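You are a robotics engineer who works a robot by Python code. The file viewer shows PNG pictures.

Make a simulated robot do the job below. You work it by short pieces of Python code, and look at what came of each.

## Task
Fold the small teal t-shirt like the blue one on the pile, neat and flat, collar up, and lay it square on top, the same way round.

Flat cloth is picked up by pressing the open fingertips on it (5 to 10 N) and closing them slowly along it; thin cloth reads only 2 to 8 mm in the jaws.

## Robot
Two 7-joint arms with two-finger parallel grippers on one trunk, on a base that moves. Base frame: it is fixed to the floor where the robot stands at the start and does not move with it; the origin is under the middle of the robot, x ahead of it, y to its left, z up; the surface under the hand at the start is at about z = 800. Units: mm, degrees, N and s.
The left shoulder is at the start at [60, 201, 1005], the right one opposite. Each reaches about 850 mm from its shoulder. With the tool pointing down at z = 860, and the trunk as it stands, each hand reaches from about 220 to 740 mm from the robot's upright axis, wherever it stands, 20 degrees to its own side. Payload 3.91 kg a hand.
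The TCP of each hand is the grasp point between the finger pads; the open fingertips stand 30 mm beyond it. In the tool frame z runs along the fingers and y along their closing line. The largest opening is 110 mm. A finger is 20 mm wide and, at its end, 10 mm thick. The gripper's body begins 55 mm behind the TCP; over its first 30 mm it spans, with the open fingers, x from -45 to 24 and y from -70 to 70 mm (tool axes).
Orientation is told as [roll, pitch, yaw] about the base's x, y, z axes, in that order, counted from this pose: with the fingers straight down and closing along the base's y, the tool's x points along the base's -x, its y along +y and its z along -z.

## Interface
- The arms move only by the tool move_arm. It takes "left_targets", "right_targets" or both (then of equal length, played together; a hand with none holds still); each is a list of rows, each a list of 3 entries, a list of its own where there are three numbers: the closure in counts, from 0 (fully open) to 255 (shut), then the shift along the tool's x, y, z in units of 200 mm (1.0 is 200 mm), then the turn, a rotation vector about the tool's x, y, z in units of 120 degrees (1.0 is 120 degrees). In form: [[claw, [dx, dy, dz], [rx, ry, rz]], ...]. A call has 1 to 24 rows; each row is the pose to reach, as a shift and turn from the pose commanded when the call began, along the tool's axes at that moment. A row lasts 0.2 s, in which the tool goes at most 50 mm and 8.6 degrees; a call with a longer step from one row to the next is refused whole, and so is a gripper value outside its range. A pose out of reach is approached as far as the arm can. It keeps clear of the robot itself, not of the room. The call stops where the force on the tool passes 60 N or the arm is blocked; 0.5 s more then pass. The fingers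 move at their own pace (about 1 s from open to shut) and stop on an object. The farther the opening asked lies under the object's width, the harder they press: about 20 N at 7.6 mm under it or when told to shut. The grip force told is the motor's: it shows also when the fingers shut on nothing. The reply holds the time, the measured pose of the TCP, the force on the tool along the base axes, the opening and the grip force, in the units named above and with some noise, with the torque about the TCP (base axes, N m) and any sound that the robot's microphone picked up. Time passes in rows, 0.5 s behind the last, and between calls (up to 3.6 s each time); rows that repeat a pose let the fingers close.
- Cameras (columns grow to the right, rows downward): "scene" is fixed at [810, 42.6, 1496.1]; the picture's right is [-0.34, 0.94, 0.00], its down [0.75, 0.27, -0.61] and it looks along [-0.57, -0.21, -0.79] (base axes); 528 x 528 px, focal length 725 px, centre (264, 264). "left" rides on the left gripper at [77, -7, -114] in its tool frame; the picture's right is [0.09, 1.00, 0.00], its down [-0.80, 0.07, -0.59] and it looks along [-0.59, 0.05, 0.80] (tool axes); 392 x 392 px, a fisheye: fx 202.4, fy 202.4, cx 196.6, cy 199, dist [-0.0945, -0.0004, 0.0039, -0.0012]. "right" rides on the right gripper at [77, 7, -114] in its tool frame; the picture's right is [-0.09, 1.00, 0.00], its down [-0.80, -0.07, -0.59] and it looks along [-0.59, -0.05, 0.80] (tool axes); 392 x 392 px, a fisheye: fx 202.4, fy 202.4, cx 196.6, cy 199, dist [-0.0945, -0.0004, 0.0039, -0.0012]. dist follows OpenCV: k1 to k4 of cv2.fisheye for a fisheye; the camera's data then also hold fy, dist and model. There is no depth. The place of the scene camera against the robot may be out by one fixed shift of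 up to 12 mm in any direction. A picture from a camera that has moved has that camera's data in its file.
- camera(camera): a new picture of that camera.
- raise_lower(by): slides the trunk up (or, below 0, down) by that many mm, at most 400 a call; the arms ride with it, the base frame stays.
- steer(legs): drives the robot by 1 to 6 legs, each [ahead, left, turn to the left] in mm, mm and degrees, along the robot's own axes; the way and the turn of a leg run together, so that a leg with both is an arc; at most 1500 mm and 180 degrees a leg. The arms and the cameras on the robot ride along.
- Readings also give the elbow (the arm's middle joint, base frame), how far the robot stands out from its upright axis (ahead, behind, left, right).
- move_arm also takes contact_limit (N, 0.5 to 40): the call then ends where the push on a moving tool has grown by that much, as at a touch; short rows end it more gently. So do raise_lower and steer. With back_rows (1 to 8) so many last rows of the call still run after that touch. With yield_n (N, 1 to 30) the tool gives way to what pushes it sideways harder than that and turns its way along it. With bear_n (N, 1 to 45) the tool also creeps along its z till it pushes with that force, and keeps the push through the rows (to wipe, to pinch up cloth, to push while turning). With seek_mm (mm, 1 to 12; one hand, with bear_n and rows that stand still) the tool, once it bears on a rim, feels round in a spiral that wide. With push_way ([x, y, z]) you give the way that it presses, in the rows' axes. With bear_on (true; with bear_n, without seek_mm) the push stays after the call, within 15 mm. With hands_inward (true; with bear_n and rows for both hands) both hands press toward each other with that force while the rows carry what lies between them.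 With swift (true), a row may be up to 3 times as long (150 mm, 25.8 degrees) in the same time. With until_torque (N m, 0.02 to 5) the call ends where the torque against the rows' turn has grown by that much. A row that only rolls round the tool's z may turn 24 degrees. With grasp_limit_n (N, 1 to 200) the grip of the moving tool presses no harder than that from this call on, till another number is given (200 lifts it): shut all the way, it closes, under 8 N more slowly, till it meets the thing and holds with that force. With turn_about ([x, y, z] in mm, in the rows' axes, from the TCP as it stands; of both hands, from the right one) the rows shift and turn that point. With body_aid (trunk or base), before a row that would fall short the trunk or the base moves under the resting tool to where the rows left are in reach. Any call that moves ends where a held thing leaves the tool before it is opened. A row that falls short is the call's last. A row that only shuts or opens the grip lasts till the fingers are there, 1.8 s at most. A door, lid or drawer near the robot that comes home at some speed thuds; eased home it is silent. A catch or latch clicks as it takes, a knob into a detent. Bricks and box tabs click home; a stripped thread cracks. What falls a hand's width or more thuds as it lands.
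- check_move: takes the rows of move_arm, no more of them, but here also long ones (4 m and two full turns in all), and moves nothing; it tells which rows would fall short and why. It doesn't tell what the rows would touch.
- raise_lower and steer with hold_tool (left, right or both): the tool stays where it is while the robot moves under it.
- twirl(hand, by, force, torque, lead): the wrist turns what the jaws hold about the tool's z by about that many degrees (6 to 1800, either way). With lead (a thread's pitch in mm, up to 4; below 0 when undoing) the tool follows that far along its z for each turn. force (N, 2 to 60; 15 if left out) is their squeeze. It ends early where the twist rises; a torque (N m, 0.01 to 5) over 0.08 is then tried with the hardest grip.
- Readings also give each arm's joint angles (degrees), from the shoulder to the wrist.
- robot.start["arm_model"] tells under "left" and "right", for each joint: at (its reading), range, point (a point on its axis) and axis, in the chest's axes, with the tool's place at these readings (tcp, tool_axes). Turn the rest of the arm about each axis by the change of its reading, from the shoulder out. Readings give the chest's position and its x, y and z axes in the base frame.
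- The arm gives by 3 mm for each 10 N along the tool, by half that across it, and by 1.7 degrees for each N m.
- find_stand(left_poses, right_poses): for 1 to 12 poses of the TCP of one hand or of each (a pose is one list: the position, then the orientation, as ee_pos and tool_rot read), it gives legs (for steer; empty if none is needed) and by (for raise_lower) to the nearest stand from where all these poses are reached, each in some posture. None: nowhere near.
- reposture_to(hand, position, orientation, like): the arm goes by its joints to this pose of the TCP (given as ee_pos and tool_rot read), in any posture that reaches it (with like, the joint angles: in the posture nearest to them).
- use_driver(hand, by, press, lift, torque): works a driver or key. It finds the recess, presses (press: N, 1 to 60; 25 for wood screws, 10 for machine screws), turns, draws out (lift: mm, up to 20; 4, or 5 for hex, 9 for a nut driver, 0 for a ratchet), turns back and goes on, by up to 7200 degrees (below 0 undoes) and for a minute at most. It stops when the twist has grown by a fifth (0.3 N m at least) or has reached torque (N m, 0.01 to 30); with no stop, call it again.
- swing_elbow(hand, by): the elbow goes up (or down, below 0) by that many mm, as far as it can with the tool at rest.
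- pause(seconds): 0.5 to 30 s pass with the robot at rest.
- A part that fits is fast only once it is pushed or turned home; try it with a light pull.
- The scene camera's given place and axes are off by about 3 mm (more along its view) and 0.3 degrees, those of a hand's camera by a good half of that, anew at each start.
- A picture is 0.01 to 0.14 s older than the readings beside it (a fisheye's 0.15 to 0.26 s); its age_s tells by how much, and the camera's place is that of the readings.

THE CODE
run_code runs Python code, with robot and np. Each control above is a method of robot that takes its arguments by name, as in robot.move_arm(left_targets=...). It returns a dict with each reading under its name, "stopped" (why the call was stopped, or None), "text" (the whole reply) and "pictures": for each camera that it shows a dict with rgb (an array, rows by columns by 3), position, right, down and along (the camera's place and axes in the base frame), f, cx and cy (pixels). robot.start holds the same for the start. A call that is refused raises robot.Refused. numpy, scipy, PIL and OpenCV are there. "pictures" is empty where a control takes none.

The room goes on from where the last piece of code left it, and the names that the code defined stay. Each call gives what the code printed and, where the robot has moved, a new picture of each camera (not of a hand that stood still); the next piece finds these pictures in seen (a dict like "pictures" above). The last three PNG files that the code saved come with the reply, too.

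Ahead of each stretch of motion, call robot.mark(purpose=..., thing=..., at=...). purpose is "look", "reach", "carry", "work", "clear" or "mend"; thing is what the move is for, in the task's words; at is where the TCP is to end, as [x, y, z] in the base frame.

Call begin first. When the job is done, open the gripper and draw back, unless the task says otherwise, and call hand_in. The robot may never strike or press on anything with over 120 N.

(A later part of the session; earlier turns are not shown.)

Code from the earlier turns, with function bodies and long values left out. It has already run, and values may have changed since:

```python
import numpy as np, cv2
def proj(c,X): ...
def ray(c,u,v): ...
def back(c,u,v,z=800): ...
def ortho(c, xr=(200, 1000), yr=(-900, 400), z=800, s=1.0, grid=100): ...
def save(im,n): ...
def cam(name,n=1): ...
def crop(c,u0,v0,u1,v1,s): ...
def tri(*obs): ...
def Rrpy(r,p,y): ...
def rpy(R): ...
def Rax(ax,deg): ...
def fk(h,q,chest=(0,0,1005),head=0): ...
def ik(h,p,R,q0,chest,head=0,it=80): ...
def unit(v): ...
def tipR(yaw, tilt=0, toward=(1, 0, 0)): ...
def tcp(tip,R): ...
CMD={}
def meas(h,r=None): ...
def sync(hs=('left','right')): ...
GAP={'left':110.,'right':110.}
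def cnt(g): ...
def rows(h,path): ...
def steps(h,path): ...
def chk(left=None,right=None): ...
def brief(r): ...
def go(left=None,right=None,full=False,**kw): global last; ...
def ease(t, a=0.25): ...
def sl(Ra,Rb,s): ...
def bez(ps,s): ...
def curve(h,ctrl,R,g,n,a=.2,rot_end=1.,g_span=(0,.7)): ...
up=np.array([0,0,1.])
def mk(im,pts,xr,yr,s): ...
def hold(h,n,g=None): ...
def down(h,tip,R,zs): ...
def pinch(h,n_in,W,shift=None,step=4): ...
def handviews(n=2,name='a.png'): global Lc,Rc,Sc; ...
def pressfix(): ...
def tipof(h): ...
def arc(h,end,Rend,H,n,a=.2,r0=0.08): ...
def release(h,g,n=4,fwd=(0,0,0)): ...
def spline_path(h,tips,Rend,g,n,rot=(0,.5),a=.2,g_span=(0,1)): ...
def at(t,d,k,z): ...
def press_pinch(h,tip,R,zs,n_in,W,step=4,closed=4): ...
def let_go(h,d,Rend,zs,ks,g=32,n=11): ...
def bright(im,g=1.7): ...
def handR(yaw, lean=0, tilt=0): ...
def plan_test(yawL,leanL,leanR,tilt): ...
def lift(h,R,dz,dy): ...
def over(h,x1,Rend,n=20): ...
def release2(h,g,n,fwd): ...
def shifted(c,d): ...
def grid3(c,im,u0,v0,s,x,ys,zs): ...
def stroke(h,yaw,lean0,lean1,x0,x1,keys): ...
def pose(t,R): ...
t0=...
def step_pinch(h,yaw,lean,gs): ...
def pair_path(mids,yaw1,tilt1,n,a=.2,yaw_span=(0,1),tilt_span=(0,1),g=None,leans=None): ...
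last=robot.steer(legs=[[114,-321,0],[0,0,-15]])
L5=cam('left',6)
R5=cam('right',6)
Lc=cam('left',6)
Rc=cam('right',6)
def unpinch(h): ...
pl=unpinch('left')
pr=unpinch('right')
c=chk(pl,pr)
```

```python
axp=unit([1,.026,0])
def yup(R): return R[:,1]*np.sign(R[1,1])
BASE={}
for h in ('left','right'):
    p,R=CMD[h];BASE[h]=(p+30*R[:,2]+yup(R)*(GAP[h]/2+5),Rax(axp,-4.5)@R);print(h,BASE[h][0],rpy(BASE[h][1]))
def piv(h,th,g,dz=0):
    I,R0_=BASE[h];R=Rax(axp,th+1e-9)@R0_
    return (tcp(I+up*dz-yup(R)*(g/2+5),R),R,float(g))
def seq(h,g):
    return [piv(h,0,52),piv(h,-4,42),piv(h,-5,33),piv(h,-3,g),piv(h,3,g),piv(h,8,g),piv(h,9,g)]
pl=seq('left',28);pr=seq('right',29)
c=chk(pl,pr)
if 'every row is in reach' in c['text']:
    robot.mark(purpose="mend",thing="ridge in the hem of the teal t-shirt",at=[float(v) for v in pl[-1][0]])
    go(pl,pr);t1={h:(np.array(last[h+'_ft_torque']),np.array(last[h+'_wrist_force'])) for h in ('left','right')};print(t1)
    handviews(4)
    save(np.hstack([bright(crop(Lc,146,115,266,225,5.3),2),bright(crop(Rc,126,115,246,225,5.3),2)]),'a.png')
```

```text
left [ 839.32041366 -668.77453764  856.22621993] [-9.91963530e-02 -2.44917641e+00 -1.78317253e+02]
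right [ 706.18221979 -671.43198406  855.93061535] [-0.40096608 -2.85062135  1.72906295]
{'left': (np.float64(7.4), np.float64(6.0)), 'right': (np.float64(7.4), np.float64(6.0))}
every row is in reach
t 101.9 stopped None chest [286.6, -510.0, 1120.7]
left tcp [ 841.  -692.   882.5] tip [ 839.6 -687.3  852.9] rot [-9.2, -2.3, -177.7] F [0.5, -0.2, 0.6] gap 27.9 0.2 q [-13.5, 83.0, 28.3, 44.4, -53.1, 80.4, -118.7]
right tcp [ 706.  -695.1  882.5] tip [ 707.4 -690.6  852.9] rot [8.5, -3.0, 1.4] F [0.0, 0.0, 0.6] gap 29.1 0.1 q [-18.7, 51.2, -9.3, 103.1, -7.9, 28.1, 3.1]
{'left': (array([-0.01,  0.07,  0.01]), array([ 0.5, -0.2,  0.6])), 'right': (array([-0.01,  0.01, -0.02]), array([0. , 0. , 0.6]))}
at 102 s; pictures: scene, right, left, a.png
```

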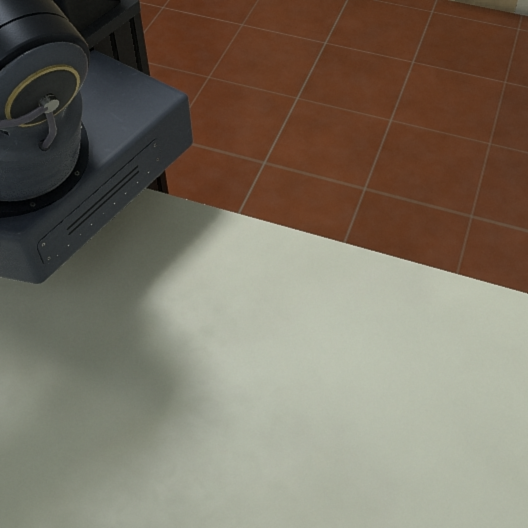

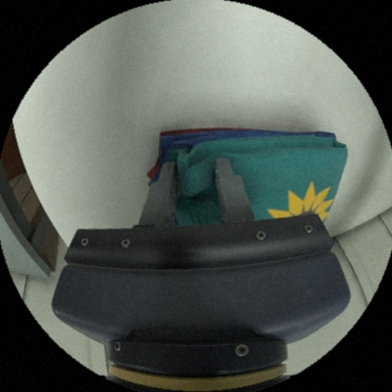

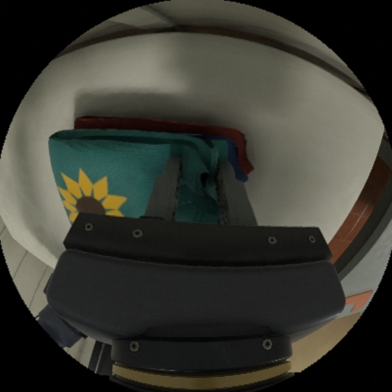

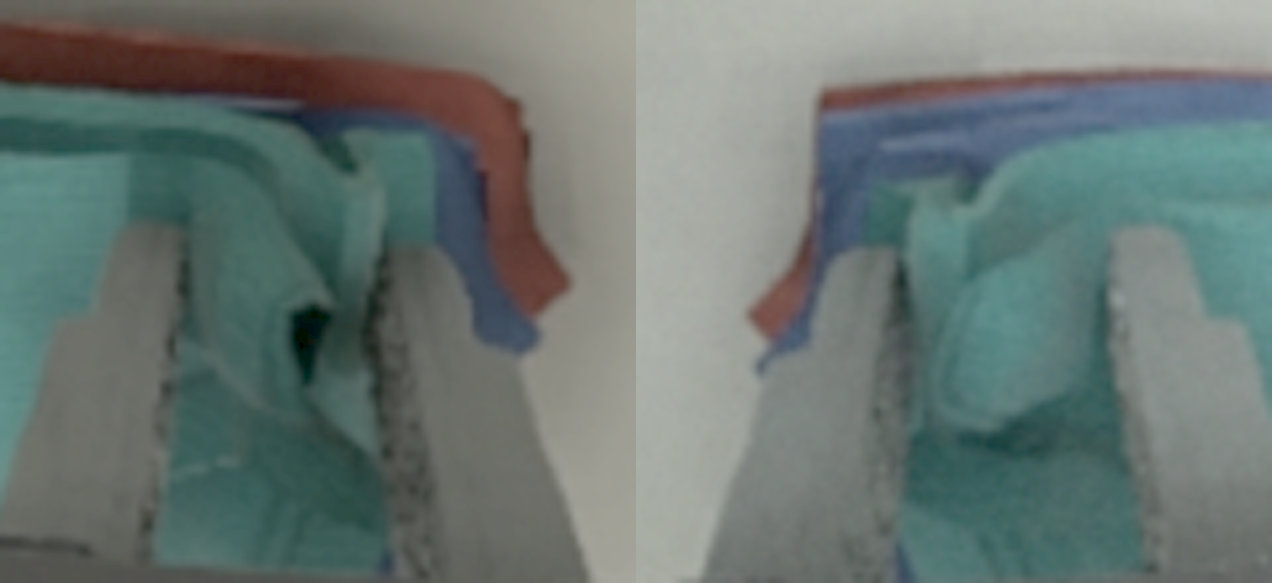

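```python
go(hold('left',4),hold('right',4),bear_n=5)
def loadpt():
    for h in ('left','right'):
        F=np.array(last[h+'_wrist_force'])-t1[h][1]*[1,1,0];T=np.array(last[h+'_ft_torque'])-t1[h][0];p,R=meas(h)
        Tt=T-np.cross(0.03*R[:,2],F)
        print(h,'F',F,'T',T,'load point y,x',round(1000*Tt[0]/F[2],1),round(-1000*Tt[1]/F[2],1))
loadpt()
handviews(3)
save(np.hstack([bright(crop(Lc,146,115,266,225,5.3),2),bright(crop(Rc,126,115,246,225,5.3),2)]),'a.png')
```

```text
t 103.2 stopped None chest [286.4, -510.0, 1120.8]
left tcp [ 841.5 -691.9  878.3] tip [ 840.2 -687.2  848.7] rot [-9.1, -2.2, -177.7] F [-0.4, -0.6, 3.3] gap 27.9 0.7 q [-13.4, 83.5, 28.2, 44.2, -53.2, 80.0, -118.7]
right tcp [ 705.6 -694.9  879.2] tip [ 707.1 -690.4  849.6] rot [8.5, -3.0, 1.3] F [0.4, -0.5, 2.9] gap 29.4 0.1 q [-18.6, 51.7, -9.3, 103.1, -7.9, 27.6, 3.1]
left F [-0.9 -0.4  3.3] T [0.04 0.01 0.02] load point y,x 11.0 6.4
right F [ 0.4 -0.5  2.9] T [ 0.04 -0.03  0.  ] load point y,x 14.4 4.8
at 103 s; pictures: scene, right, left, a.png
```

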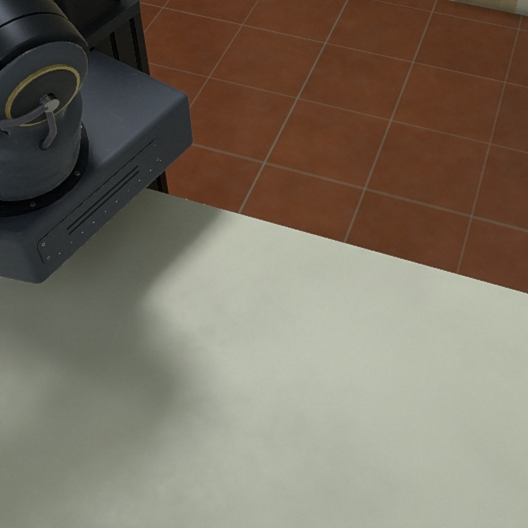

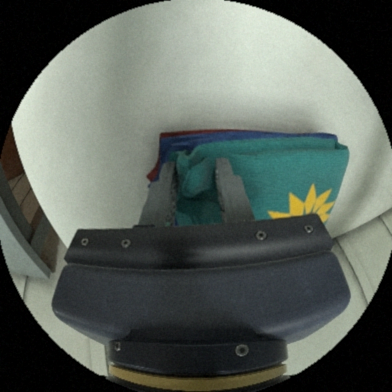

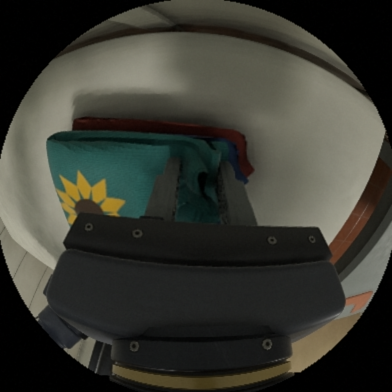

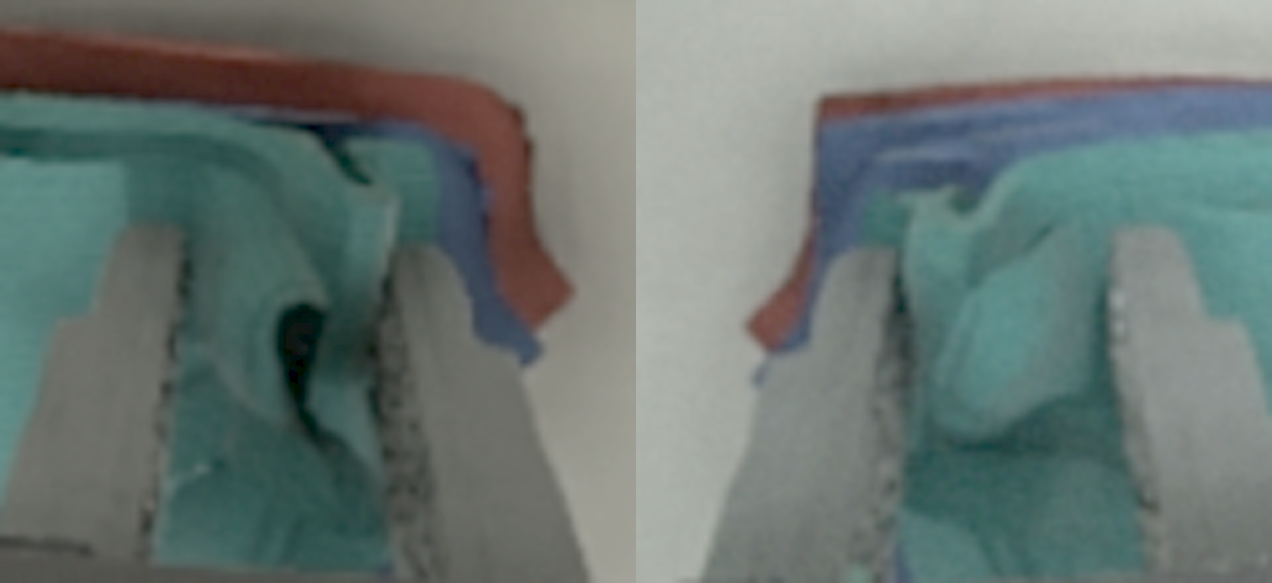

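```python
def rebase():
    for h in ('left','right'):
        p,R=meas(h);F=np.array(last[h+'_wrist_force']);CMD[h]=(p+R[:,2]*0.3*max(0,-F@R[:,2]),R);p=CMD[h][0]
        th=np.degrees(np.arcsin(yup(R)[2]))
        BASE[h]=(p+30*R[:,2]+yup(R)*(GAP[h]/2+2),Rax(axp,-th)@R)
def piv(h,th,g,dz=0):
    I,R0_=BASE[h];R=Rax(axp,th+1e-9)@R0_
    return (tcp(I+up*dz-yup(R)*(g/2+2),R),R,float(g))
rebase()
pl=[piv('left',t,28) for t in (11,13.5,16,17.5,17.5)];pr=[piv('right',t,29) for t in (11,13.5,16,17.5,17.5)]
c=chk(pl,pr)
if 'every row is in reach' in c['text']:
    go(pl,pr,bear_n=4);loadpt();handviews(3)
    save(np.hstack([bright(crop(Lc,146,115,266,225,5.3),2),bright(crop(Rc,126,115,246,225,5.3),2)]),'a.png')
```

```text
{'left': (np.float64(1.5), np.float64(2.5)), 'right': (np.float64(1.5), np.float64(2.5))}
every row is in reach
t 104.6 stopped None chest [285.7, -510.0, 1120.7]
left tcp [ 841.8 -696.6  878.7] tip [ 840.2 -687.7  850.1] rot [-17.3, -2.4, -177.6] F [-2.0, -0.4, 7.2] gap 27.6 0.1 q [-18.9, 90.0, 25.6, 30.8, -53.8, 90.3, -122.4]
right tcp [ 706.  -700.3  879.5] tip [ 707.5 -691.3  850.9] rot [17.4, -3.2, 0.7] F [0.7, -0.2, 6.3] gap 29.1 0.1 q [-6.5, 50.7, -0.3, 102.3, -4.3, 28.9, -5.7]
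left F [-2.5 -0.2  7.2] T [-0.13  0.07 -0.02] load point y,x -26.1 1.8
right F [ 0.7 -0.2  6.3] T [-0.08 -0.07  0.  ] load point y,x -20.8 6.4
at 105 s; pictures: scene, right, left, a.png
```

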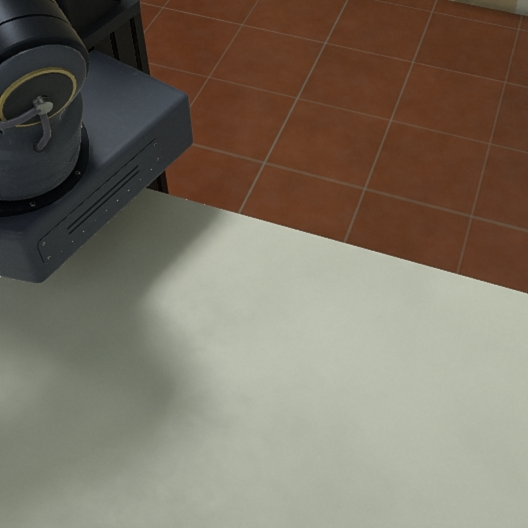

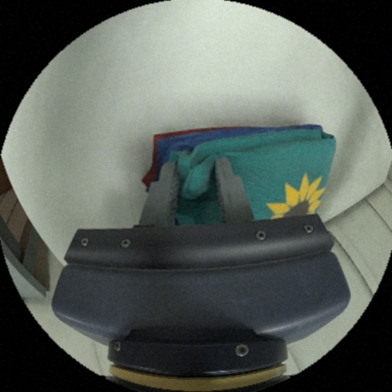

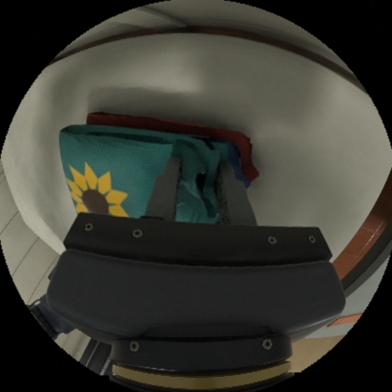

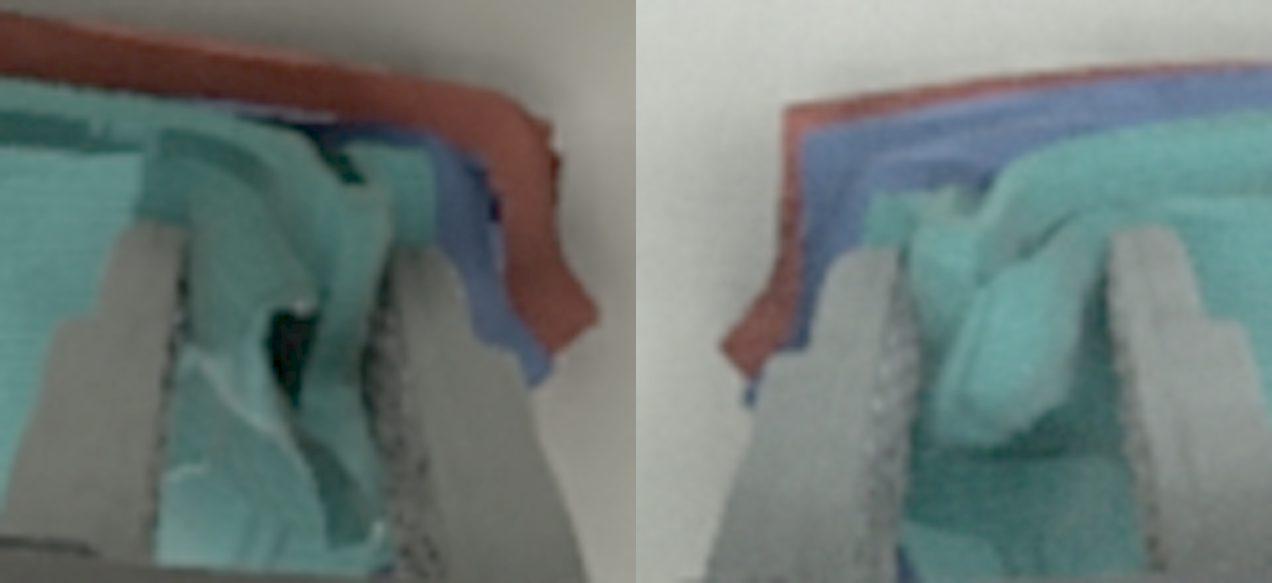

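```python
for h in ('left','right'):
    p,R=meas(h);CMD[h]=(p,R);th=np.degrees(np.arcsin(yup(R)[2]))
    BASE[h]=(p+30*R[:,2]+yup(R)*(GAP[h]/2+2),Rax(axp,-th)@R)
ks=[(17.2,32),(16.7,36),(16.2,40),(15.7,44),(15.2,48),(14.8,52),(14.8,52)]
pl=[piv('left',t,g) for t,g in ks];pr=[piv('right',t,g+1) for t,g in ks]
c=chk(pl,pr)
if 'every row is in reach' in c['text']:
    robot.mark(purpose="mend",thing="ridge in the hem of the teal t-shirt",at=[float(v) for v in pl[-1][0]])
    go(pl,pr,bear_n=3.5);loadpt();handviews(4)
    save(np.hstack([bright(crop(Lc,136,115,276,225,4.6),2),bright(crop(Rc,116,115,256,225,4.6),2)]),'a.png')
    save(np.hstack([bright(ortho(c_,(650,910),(-770,-480),z=846,s=2.2,grid=50),1.5) for c_ in (Lc,Rc)]),'b.png')
```

```text
{'left': (np.float64(2.0), np.float64(0.5)), 'right': (np.float64(1.9), np.float64(0.5))}
every row is in reach
t 106.2 stopped None chest [285.9, -509.8, 1120.6]
left tcp [ 843.1 -706.1  878.5] tip [ 841.6 -698.2  849.6] rot [-15.4, -2.3, -177.4] F [-0.5, 3.0, 4.6] gap 50.8 0.1 q [-19.3, 90.6, 26.0, 29.1, -53.2, 89.5, -122.7]
right tcp [ 706.1 -710.7  879.9] tip [ 707.4 -702.9  851. ] rot [15.1, -2.8, 1.1] F [-0.6, 1.1, 3.8] gap 52.1 0.1 q [-7.9, 50.4, -2.4, 101.9, -5.6, 29.8, -4.9]
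left F [-1.   3.2  4.6] T [ 0.    0.02 -0.02] load point y,x -28.0 3.5
right F [-0.6  1.1  3.8] T [-0.05 -0.08  0.  ] load point y,x -29.4 24.4
at 107 s; pictures: scene, right, left, a.png, b.png
```

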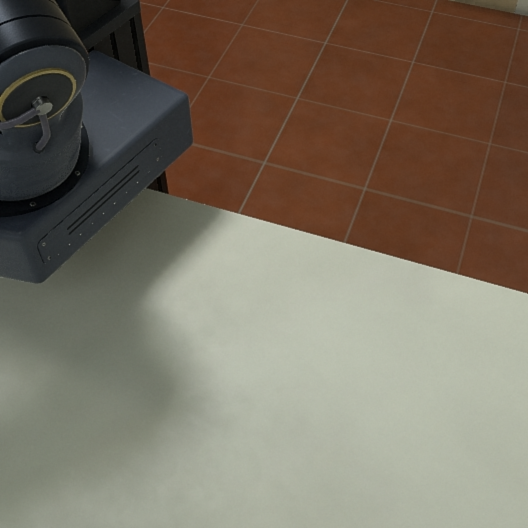

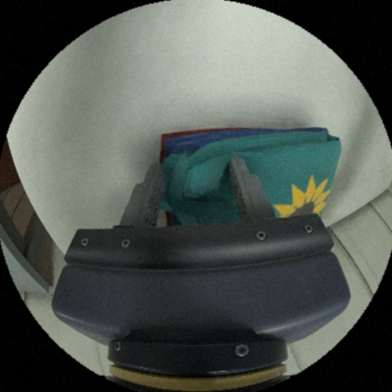

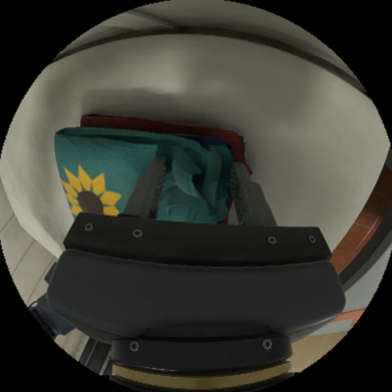

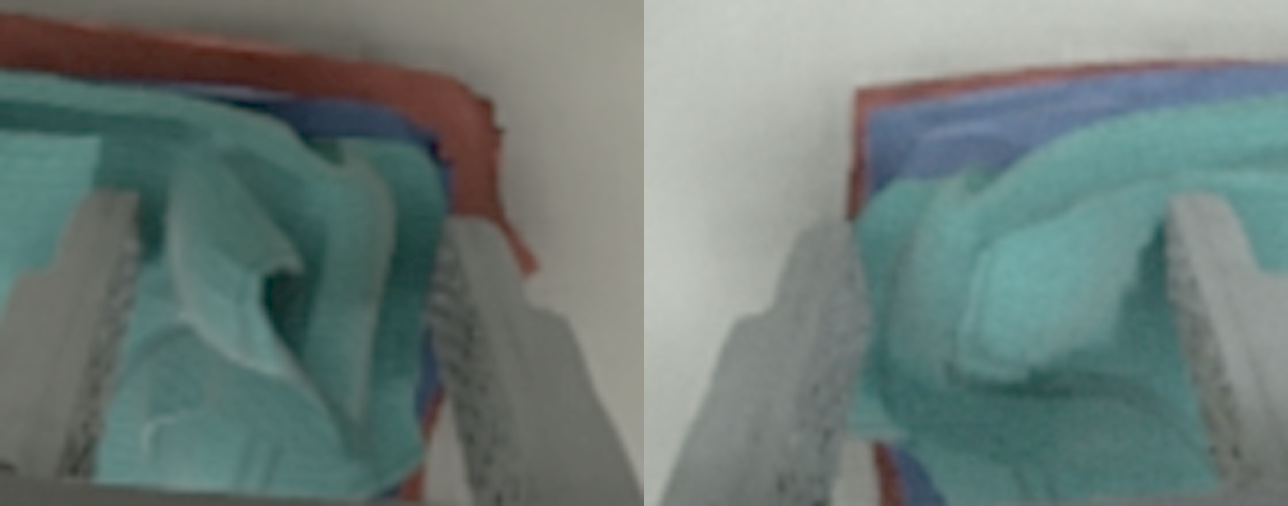

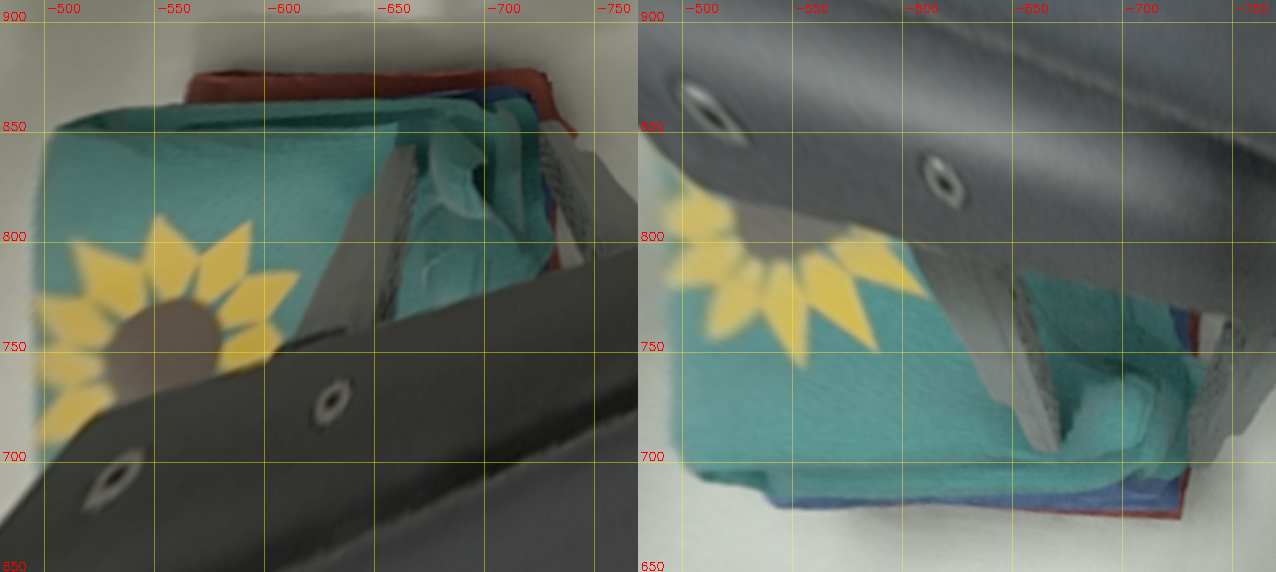

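```python
for h in ('left','right'):
    p,R=meas(h);CMD[h]=(p+R[:,2]*1.2,R)
RLu=handR(-178.3,2.5,3);RRu=handR(1.7,-3,3)
pl=curve('left',[CMD['left'][0]+up*40,tcp([842,-700,925],RLu)],RLu,60,7,a=.3)
pr=curve('right',[CMD['right'][0]+up*40,tcp([706,-703,925],RRu)],RRu,60,7,a=.3)
c=chk(pl,pr)
if 'every row is in reach' in c['text']:
    robot.mark(purpose="clear",thing="folded teal t-shirt",at=[float(v) for v in pl[-1][0]])
    go(pl,pr);handviews(6)
    save(np.hstack([bright(crop(Lc,66,80,266,230,3.2),2),bright(crop(Rc,136,80,336,230,3.2),2)]),'a.png')
    save(np.hstack([bright(ortho(c_,(650,910),(-770,-480),z=850,s=2.2,grid=50),1.5) for c_ in (Lc,Rc)]),'b.png')
```

```text
{'left': (np.float64(16.0), np.float64(2.5)), 'right': (np.float64(15.8), np.float64(2.5))}
every row is in reach
t 109.0 stopped None chest [286.5, -509.9, 1120.7]
left tcp [ 841.7 -702.6  953.9] tip [ 840.5 -701.2  924. ] rot [-2.7, -2.2, -178.4] F [0.3, -0.1, 0.0] gap 59.8 0.0 q [-13.4, 74.9, 31.0, 48.0, -49.0, 80.5, -119.7]
right tcp [ 704.3 -705.3  954.6] tip [ 706.  -703.6  924.7] rot [3.1, -3.4, 1.4] F [0.0, -0.1, 0.1] gap 59.2 0.1 q [-26.3, 41.7, -13.2, 103.8, -12.1, 38.0, 9.0]
at 109 s; pictures: scene, right, left, a.png, b.png
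```

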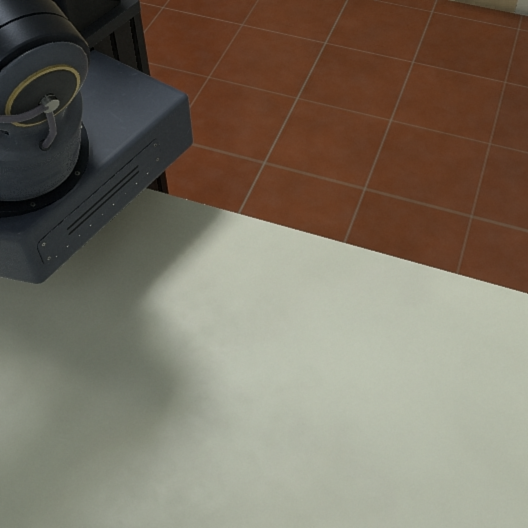

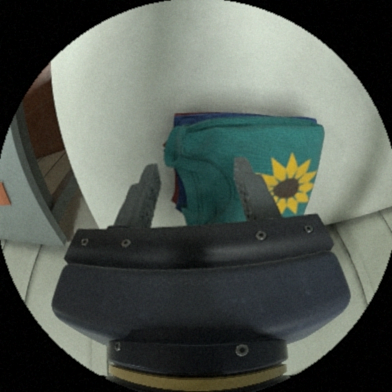

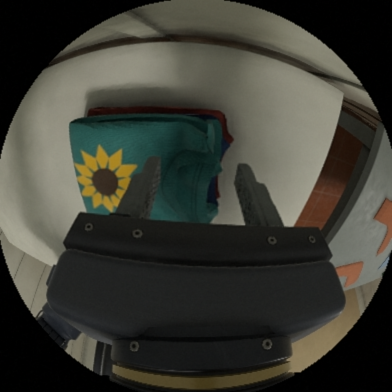

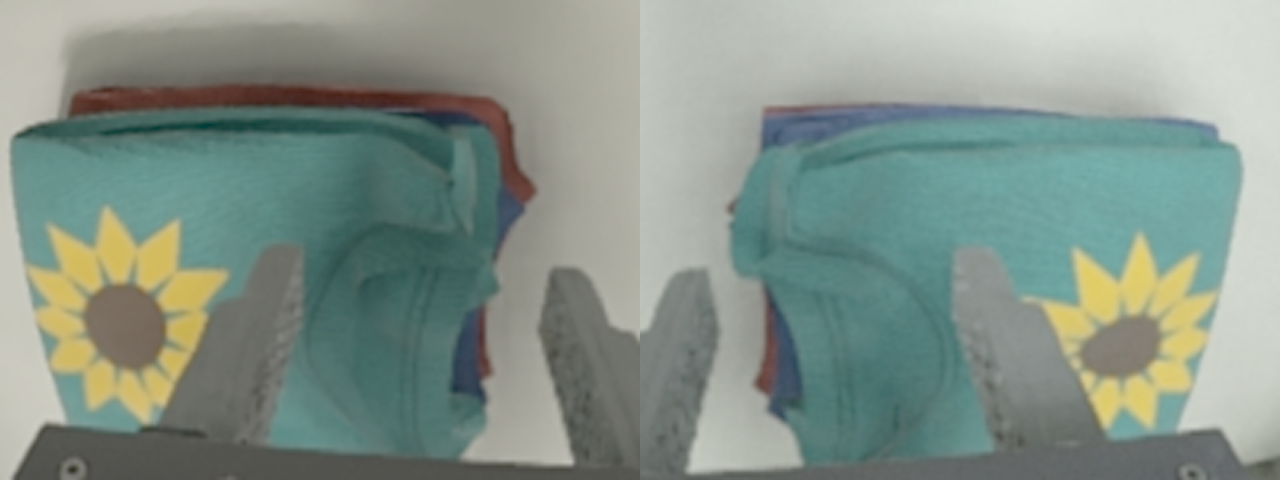

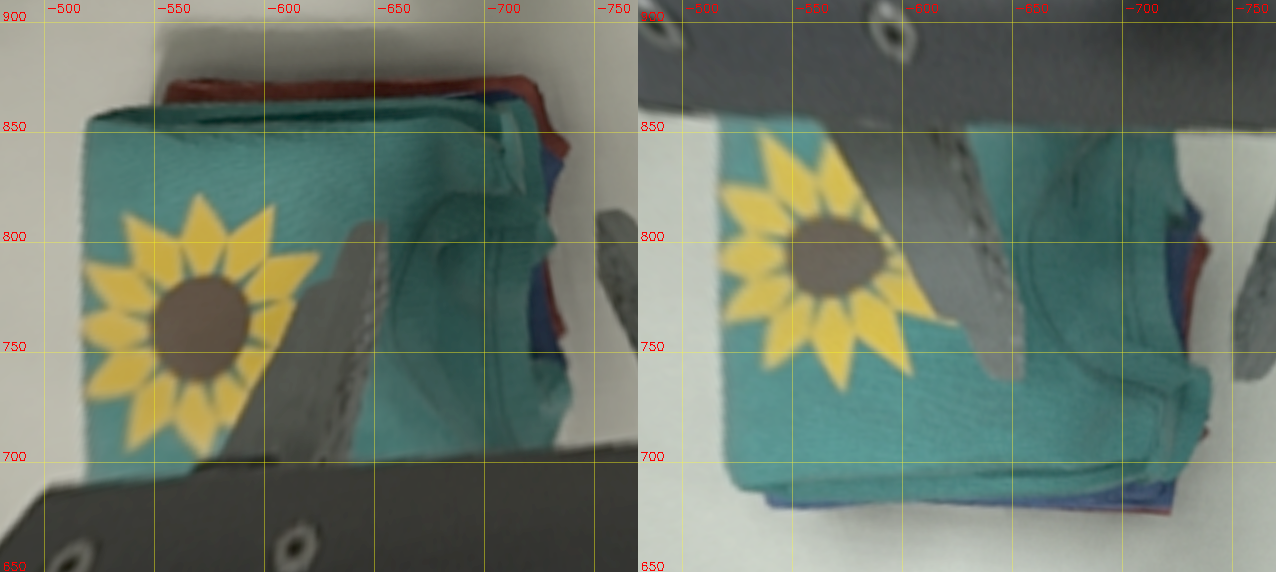

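```python
Lc=cam('left',10);Rc=cam('right',10);L6,R6=Lc,Rc
def enh(im):
    g=im.astype(float);m=(g[...,1]>g[...,0]+12);v=g[...,1]
    lo,hi=np.percentile(v[m],[1,99.5]);return np.clip((g-lo*.8)/(hi-lo*.8)*235,0,255).astype(np.uint8)
save(np.hstack([enh(crop(Lc,150,105,240,230,7)),enh(crop(Rc,155,105,245,230,7))]),'a.png')
rowsim=[]
for z in (850,860,870,880):
    rowsim.append(np.vstack([enh(ortho(c_,(675,875),(-750,-640),z=z,s=2.4,grid=50)) for c_ in (Lc,Rc)]))
save(np.hstack(rowsim),'b.png')
```

```text
at 109 s; pictures: a.png, b.png
```

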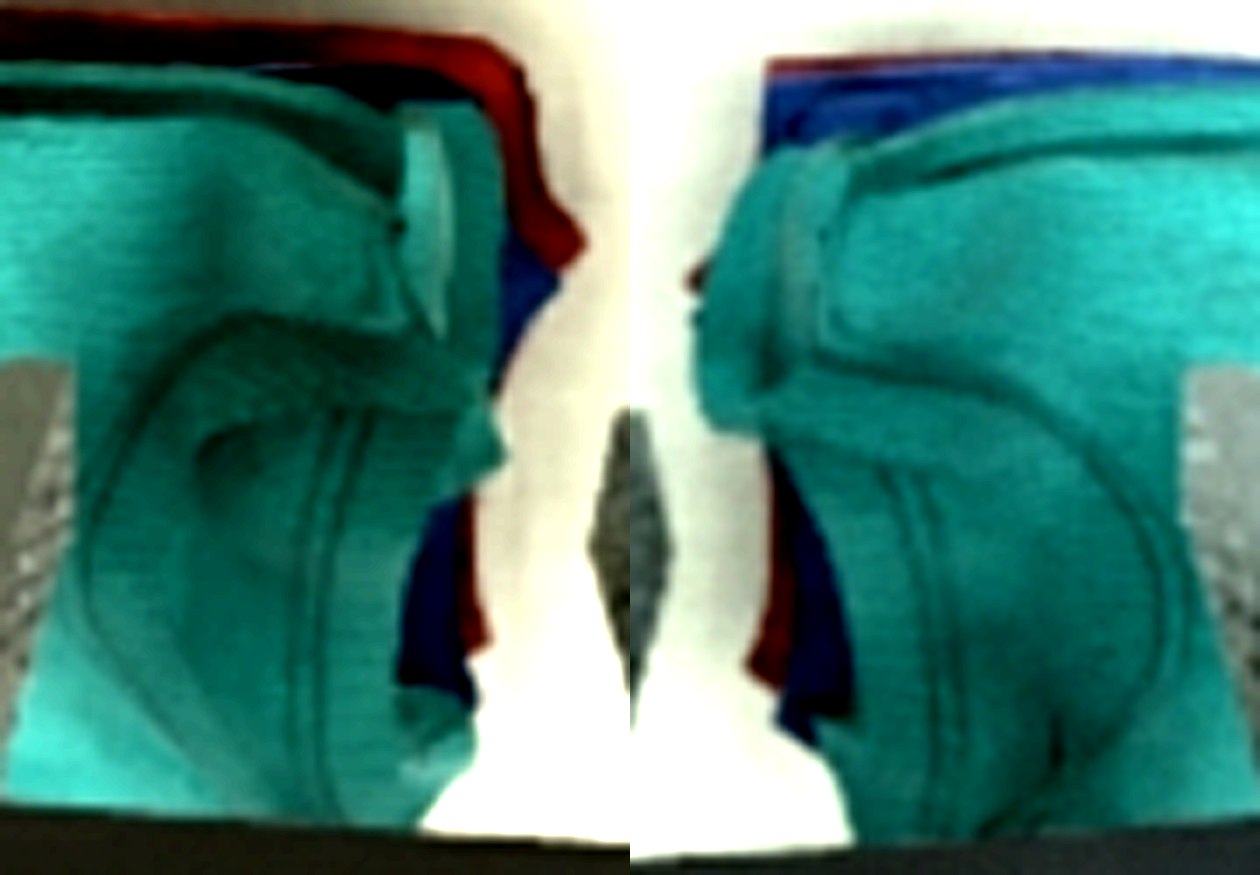

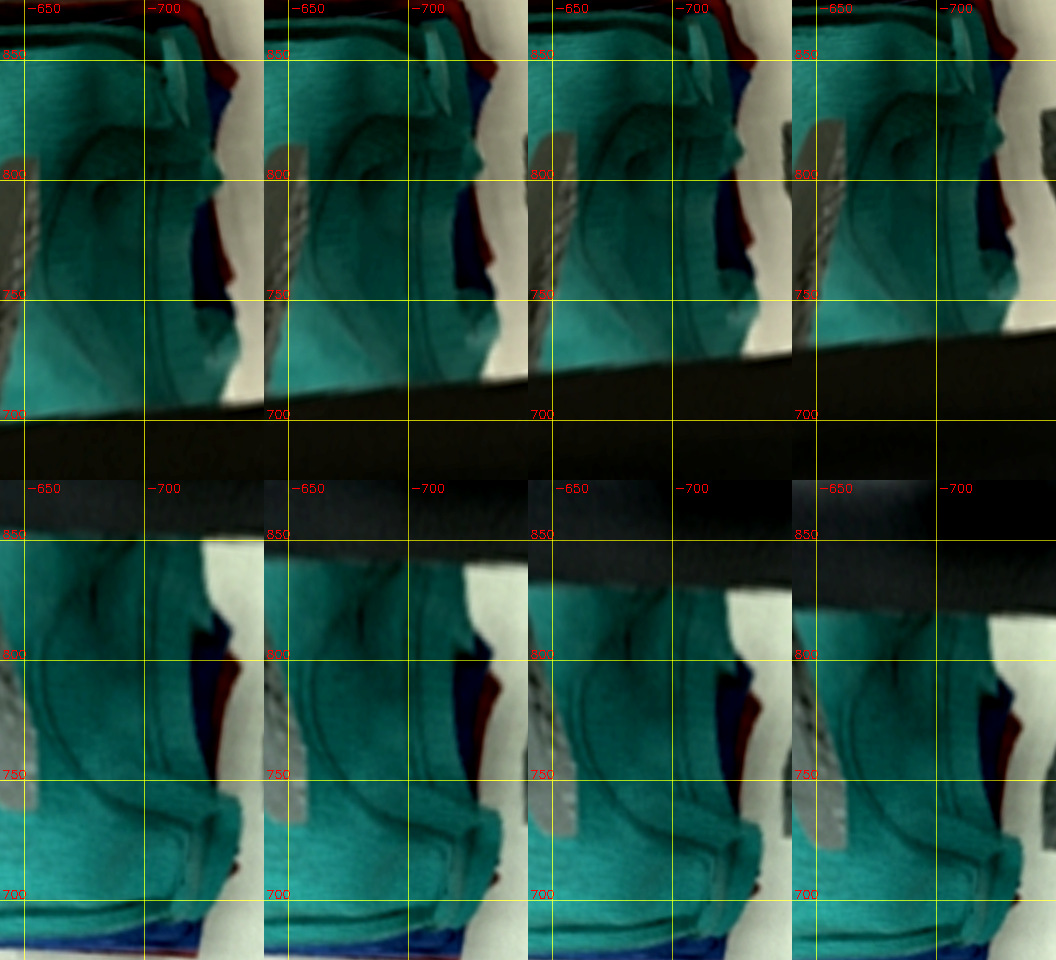

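```python
def LP(u,v): return (L6,150+u/7-.5,105+v/7-.5)
def RP(u,v): return (R6,155+(u-630)/7-.5,105+v/7-.5)
print('dimple',tri(LP(215,460),RP(1055,745)))
print('far tip',tri(LP(480,385),RP(830,800)))
print('near tip',tri(LP(420,830),RP(755,405)))
print('near flap corner',tri(LP(470,705),RP(705,425)))
print('far flap corner',tri(LP(505,465),RP(812,720)))
print('flower',tri((L6,*proj(L6,[762,-570,850])),(R6,*proj(R6,[793,-569,850]))))
# plane sweep
xr=(700,860);yr=(-735,-520);zs_=np.arange(842,895,1.5);sc=[]
from scipy.ndimage import gaussian_filter as gf
for z in zs_:
    ims=[]
    for c_ in (L6,R6):
        g=np.log(ortho(c_,xr,yr,z=z,s=1,grid=0).astype(float)[...,1]+5);g=gf(g,.8)-gf(g,5);ims.append(g)
    a,b=ims;sc.append(gf(a*b,8)/np.sqrt(gf(a*a,8)*gf(b*b,8)+1e-9))
sc=np.array(sc);Z=zs_[sc.argmax(0)];Q=sc.max(0)
print('     '+' '.join('%6d'%y for y in range(-530,-731,-15)))
for x in range(850,705,-15):
    print(x,' ',' '.join(('%6d'%Z[xr[1]-x,yr[1]-y] if Q[xr[1]-x,yr[1]-y]>.55 else '     .') for y in range(-530,-731,-15)))
```

```text
dimple (array([ 805.3, -682.7,  870.8]), [array([-0.8, -0. ]), array([-0.7,  0. ])])
far tip (array([ 821.4, -725.3,  864. ]), [array([0.9, 0.2]), array([ 0.7, -0.1])])
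near tip (array([ 727.3, -728.7,  870.4]), [array([-0.1, -0. ]), array([-0.1,  0. ])])
near flap corner (array([ 742.1, -738.4,  848.4]), [array([1.3, 0.3]), array([ 1.4, -0.3])])
far flap corner (array([ 804.5, -729.8,  859. ]), [array([-1.5, -0.3]), array([-1.3,  0.3])])
flower (array([ 776.9, -581.9,  870.1]), [array([-0.,  0.]), array([-0.,  0.])])
       -530   -545   -560   -575   -590   -605   -620   -635   -650   -665   -680   -695   -710   -725
850        .    852      .      .      .      .      .    849    849    848      .      .      .      .
835      857      .      .      .      .      .      .      .    849      .      .      .      .      .
820      864    872    872    863    861      .      .      .      .      .      .      .      .      .
805      872    872    872    869      .      .      .      .      .      .      .    875      .      .
790      872    872    872    869    866      .      .      .      .      .      .    870    866    879
775      870    885    872    872      .      .      .      .      .      .    866    869    867    881
760      872    872    872    873    875      .      .      .      .      .      .    870    870    887
745      872    872    872    873      .      .      .      .      .      .    864      .      .      .
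730      863    872    872      .      .      .      .      .      .      .      .      .      .      .
715      857      .      .      .      .      .      .      .      .      .      .      .      .      .
at 109 s; pictures: none, as the robot has not moved
```

```python
Zp=Rax(up,1.6)
RLs=Zp@handR(-179.9,4,-4);RRs=Zp@handR(0,-5,-4)
gL=np.array([835,-662,852.]);gR=np.array([714,-665,852.])
pl=curve('left',[tcp(gL,RLs)+up*55,tcp(gL,RLs)+up*12],RLs,14,7,a=.3)
pr=curve('right',[tcp(gR,RRs)+up*55,tcp(gR,RRs)+up*12],RRs,14,7,a=.3)
sv=dict(GAP);GAP.update(left=14.,right=14.)
zs=[859,856,855,855,855]
dl=down('left',gL,RLs,zs);dr=down('right',gR,RRs,zs);GAP.update(sv)
def ext(g,R):
    Rn=Rax(axp,7)@R;return [(tcp(g+[1,-35,-2],Rn),Rn,80.)]
c=chk(pl+dl+ext(gL,RLs),pr+dr+ext(gR,RRs))
if 'every row is in reach' in c['text']:
    robot.mark(purpose="mend",thing="ruck in the hem of the teal t-shirt",at=[float(v) for v in tcp(gL,RLs)])
    go(pl,pr);t1={h:(np.array(last[h+'_ft_torque']),np.array(last[h+'_wrist_force'])) for h in ('left','right')}
    go(dl,dr,bear_n=4);loadpt();handviews(4)
    save(np.hstack([bright(crop(Lc,146,110,286,225,4.6),2),bright(crop(Rc,106,110,246,225,4.6),2)]),'a.png')
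```

```text
{'left': (np.float64(39.0), np.float64(7.0)), 'right': (np.float64(39.0), np.float64(7.0))}
every row is in reach
t 110.8 stopped None chest [286.7, -509.4, 1120.7]
left tcp [ 836.4 -660.8  892.4] tip [ 834.4 -663.   862.6] rot [4.2, -4.0, -178.8] F [0.2, 0.1, 0.1] gap 13.9 0.0 q [-2.6, 72.8, 31.3, 63.4, -49.3, 65.1, -119.6]
right tcp [ 711.5 -663.3  893.6] tip [ 714.2 -665.3  863.8] rot [-3.9, -5.0, 1.9] F [0.0, -0.1, 0.4] gap 13.9 0.1 q [-36.8, 54.7, -19.0, 102.6, -15.5, 29.0, 21.2]
t 112.0 stopped None chest [286.3, -509.2, 1120.8]
left tcp [ 836.2 -660.9  881.6] tip [ 834.2 -663.1  851.7] rot [4.1, -3.9, -178.9] F [0.4, 0.3, 5.2] gap 13.9 0.4 q [-2.5, 73.9, 30.8, 63.1, -49.8, 64.1, -119.6]
right tcp [ 711.6 -663.8  883.1] tip [ 714.3 -665.8  853.3] rot [-3.9, -5.0, 1.9] F [-0.1, 0.3, 2.6] gap 14.3 0.2 q [-36.2, 56.3, -18.9, 102.3, -15.5, 27.6, 21.3]
left F [0.2 0.2 5.2] T [ 0.05 -0.02 -0.01] load point y,x 10.7 4.7
right F [-0.1  0.4  2.6] T [ 0.01  0.01 -0.01] load point y,x 1.2 -5.4
at 113 s; pictures: scene, right, left, a.png
```

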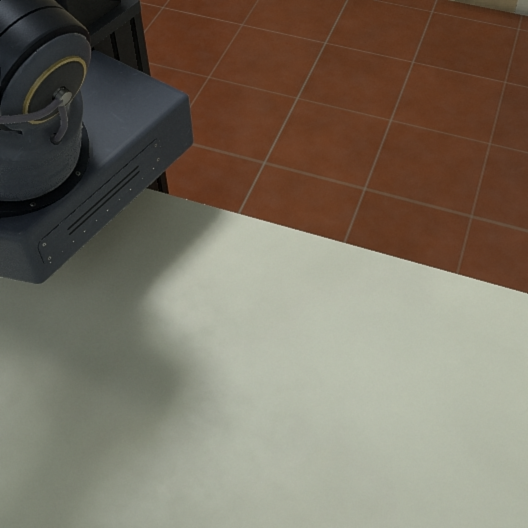

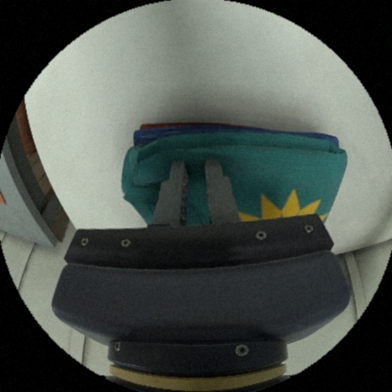

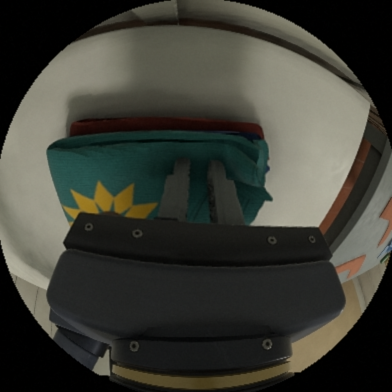

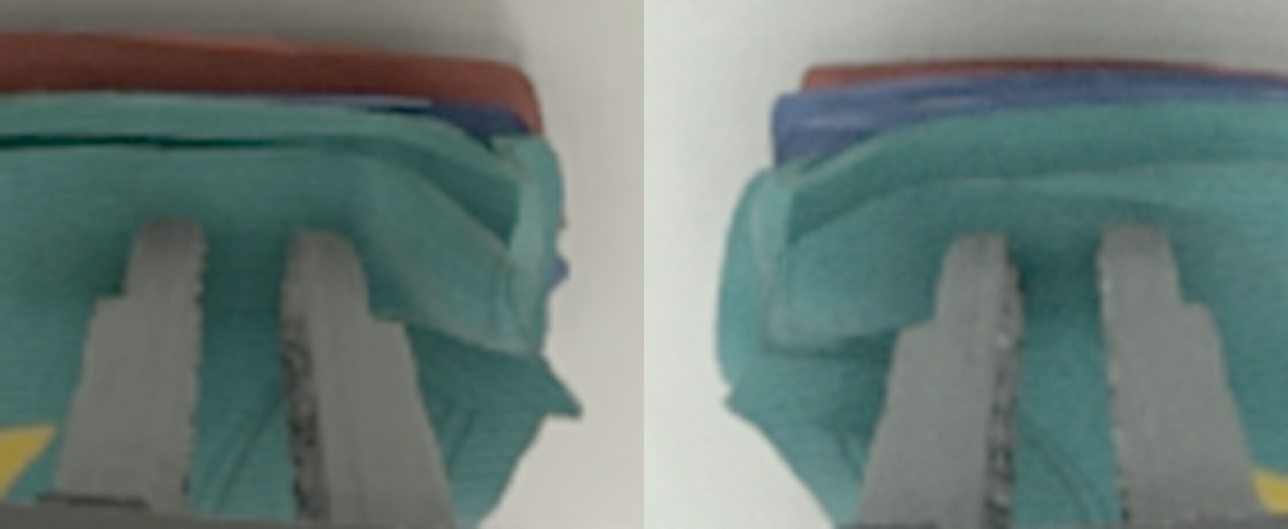

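```python
def squeegee(h):
    p,R=meas(h);CMD[h]=(p,R);th0=np.degrees(np.arcsin(yup(R)[2]));Rb=Rax(axp,-th0)@R
    I=p+30*R[:,2]+yup(R)*(14/2+5);out=[]
    for g in list(range(20,81,6))+[80]:
        yO=I[1]-(g+10);zO=np.interp(-yO,[680,692,707,715,723,731,739],[854,854,853,852,850.5,849,848.5])
        th=np.degrees(np.arcsin((I[2]-zO)/(g+10)));Rn=Rax(axp,th+1e-9)@Rb
        out.append((tcp(I-yup(Rn)*(g/2+5),Rn),Rn,float(g)))
    return out
pl=squeegee('left');pr=squeegee('right')
c=chk(pl,pr)
if 'every row is in reach' in c['text']:
    robot.mark(purpose="mend",thing="ruck in the hem of the teal t-shirt",at=[float(v) for v in pl[-1][0]])
    go(pl,pr,bear_n=4);loadpt();handviews(4)
    save(np.hstack([bright(crop(Lc,116,110,286,230,3.8),2),bright(crop(Rc,106,110,276,230,3.8),2)]),'a.png')
    save(np.hstack([bright(ortho(c_,(650,910),(-770,-480),z=848,s=2.2,grid=50),1.5) for c_ in (Lc,Rc)]),'b.png')
```

```text
{'left': (np.float64(3.5), np.float64(1.9)), 'right': (np.float64(3.5), np.float64(1.0))}
every row is in reach
t 117.7 stopped None chest [286.2, -509.4, 1120.7]
left tcp [ 836.9 -696.1  880.7] tip [ 834.7 -695.4  850.8] rot [-1.4, -4.2, -178.2] F [-0.8, 0.5, 2.3] gap 79.4 0.7 q [-10.1, 80.2, 29.2, 50.2, -49.1, 72.9, -119.7]
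right tcp [ 712.4 -698.9  884.6] tip [ 715.1 -697.5  854.8] rot [2.5, -5.2, 1.5] F [0.5, 2.5, 4.1] gap 79.0 0.1 q [-24.0, 51.8, -13.1, 103.5, -14.7, 26.2, 11.8]
left F [-1.   0.4  2.3] T [0.15 0.06 0.05] load point y,x 59.4 -10.9
right F [0.5 2.6 4.1] T [-0.11 -0.03  0.02] load point y,x -47.1 1.0
at 118 s; pictures: scene, right, left, a.png, b.png
```

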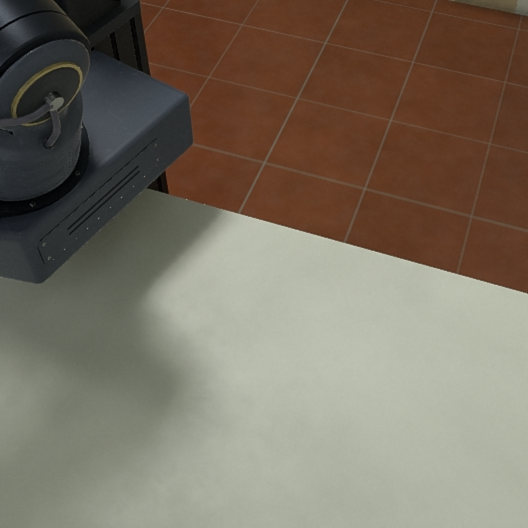

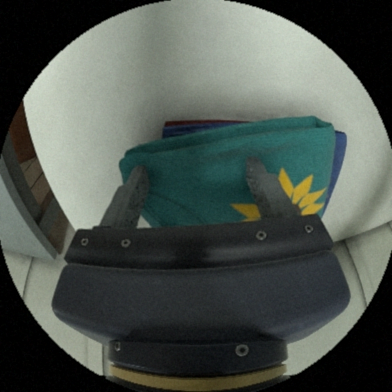

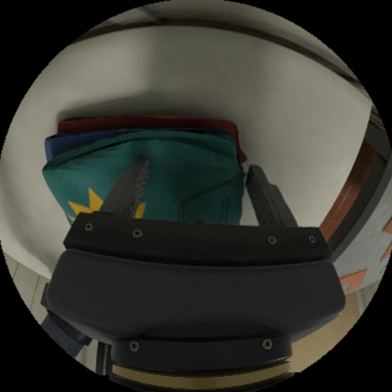

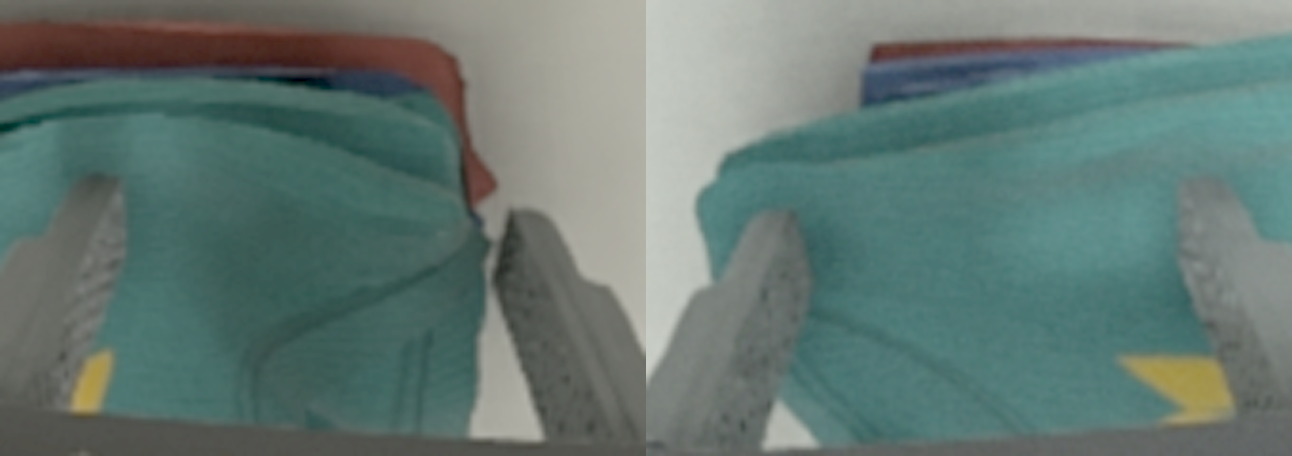

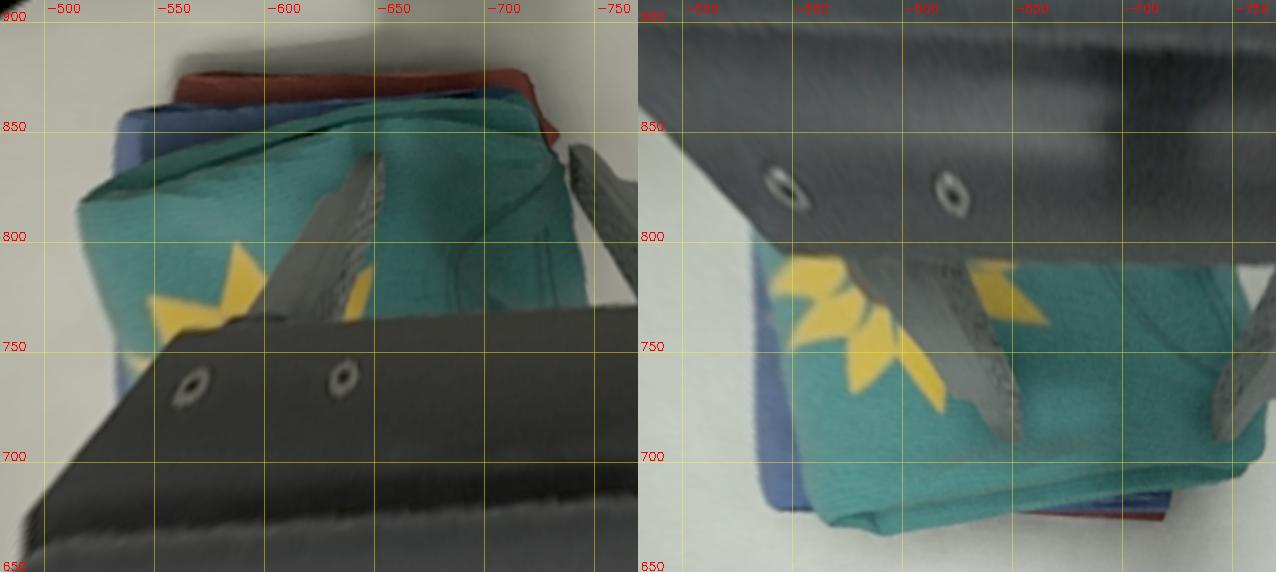

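```python
Lc=cam('left',6);Rc=cam('right',6);L7,R7=Lc,Rc
pressfix()
for lean,tilt in [(-5,0),(-10,0),(-10,15),(-15,15),(-5,25)]:
    R=Zp@handR(0,lean,tilt)
    pr=curve('right',[CMD['right'][0]+up*50,tcp([703,-610,895],R)],R,14,7,a=.3)
    pr+=[(tcp(t,R),R,14.) for t in ([703,-610,853],[710,-585,853],[718,-555,853],[718,-555,900])]
    print(lean,tilt,robot.check_move(right_targets=rows('right',pr))['text'])
save(np.hstack([enh(crop(Lc,30,110,260,230,2.8)),enh(crop(Rc,110,110,350,230,2.8))]),'a.png')
```

```text
-5 0 right hand would fall short: row 11 (row 11: the arm would meet the other arm; short by 31.0 mm and 0.0 degrees; the last pose is in reach with the trunk moved by -350.0 mm; with body_aid the robot looks for a place from which the rows are in reach)
-10 0 every row is in reach
-10 15 every row is in reach
-15 15 every row is in reach
-5 25 every row is in reach
at 118 s; pictures: scene, a.png
```

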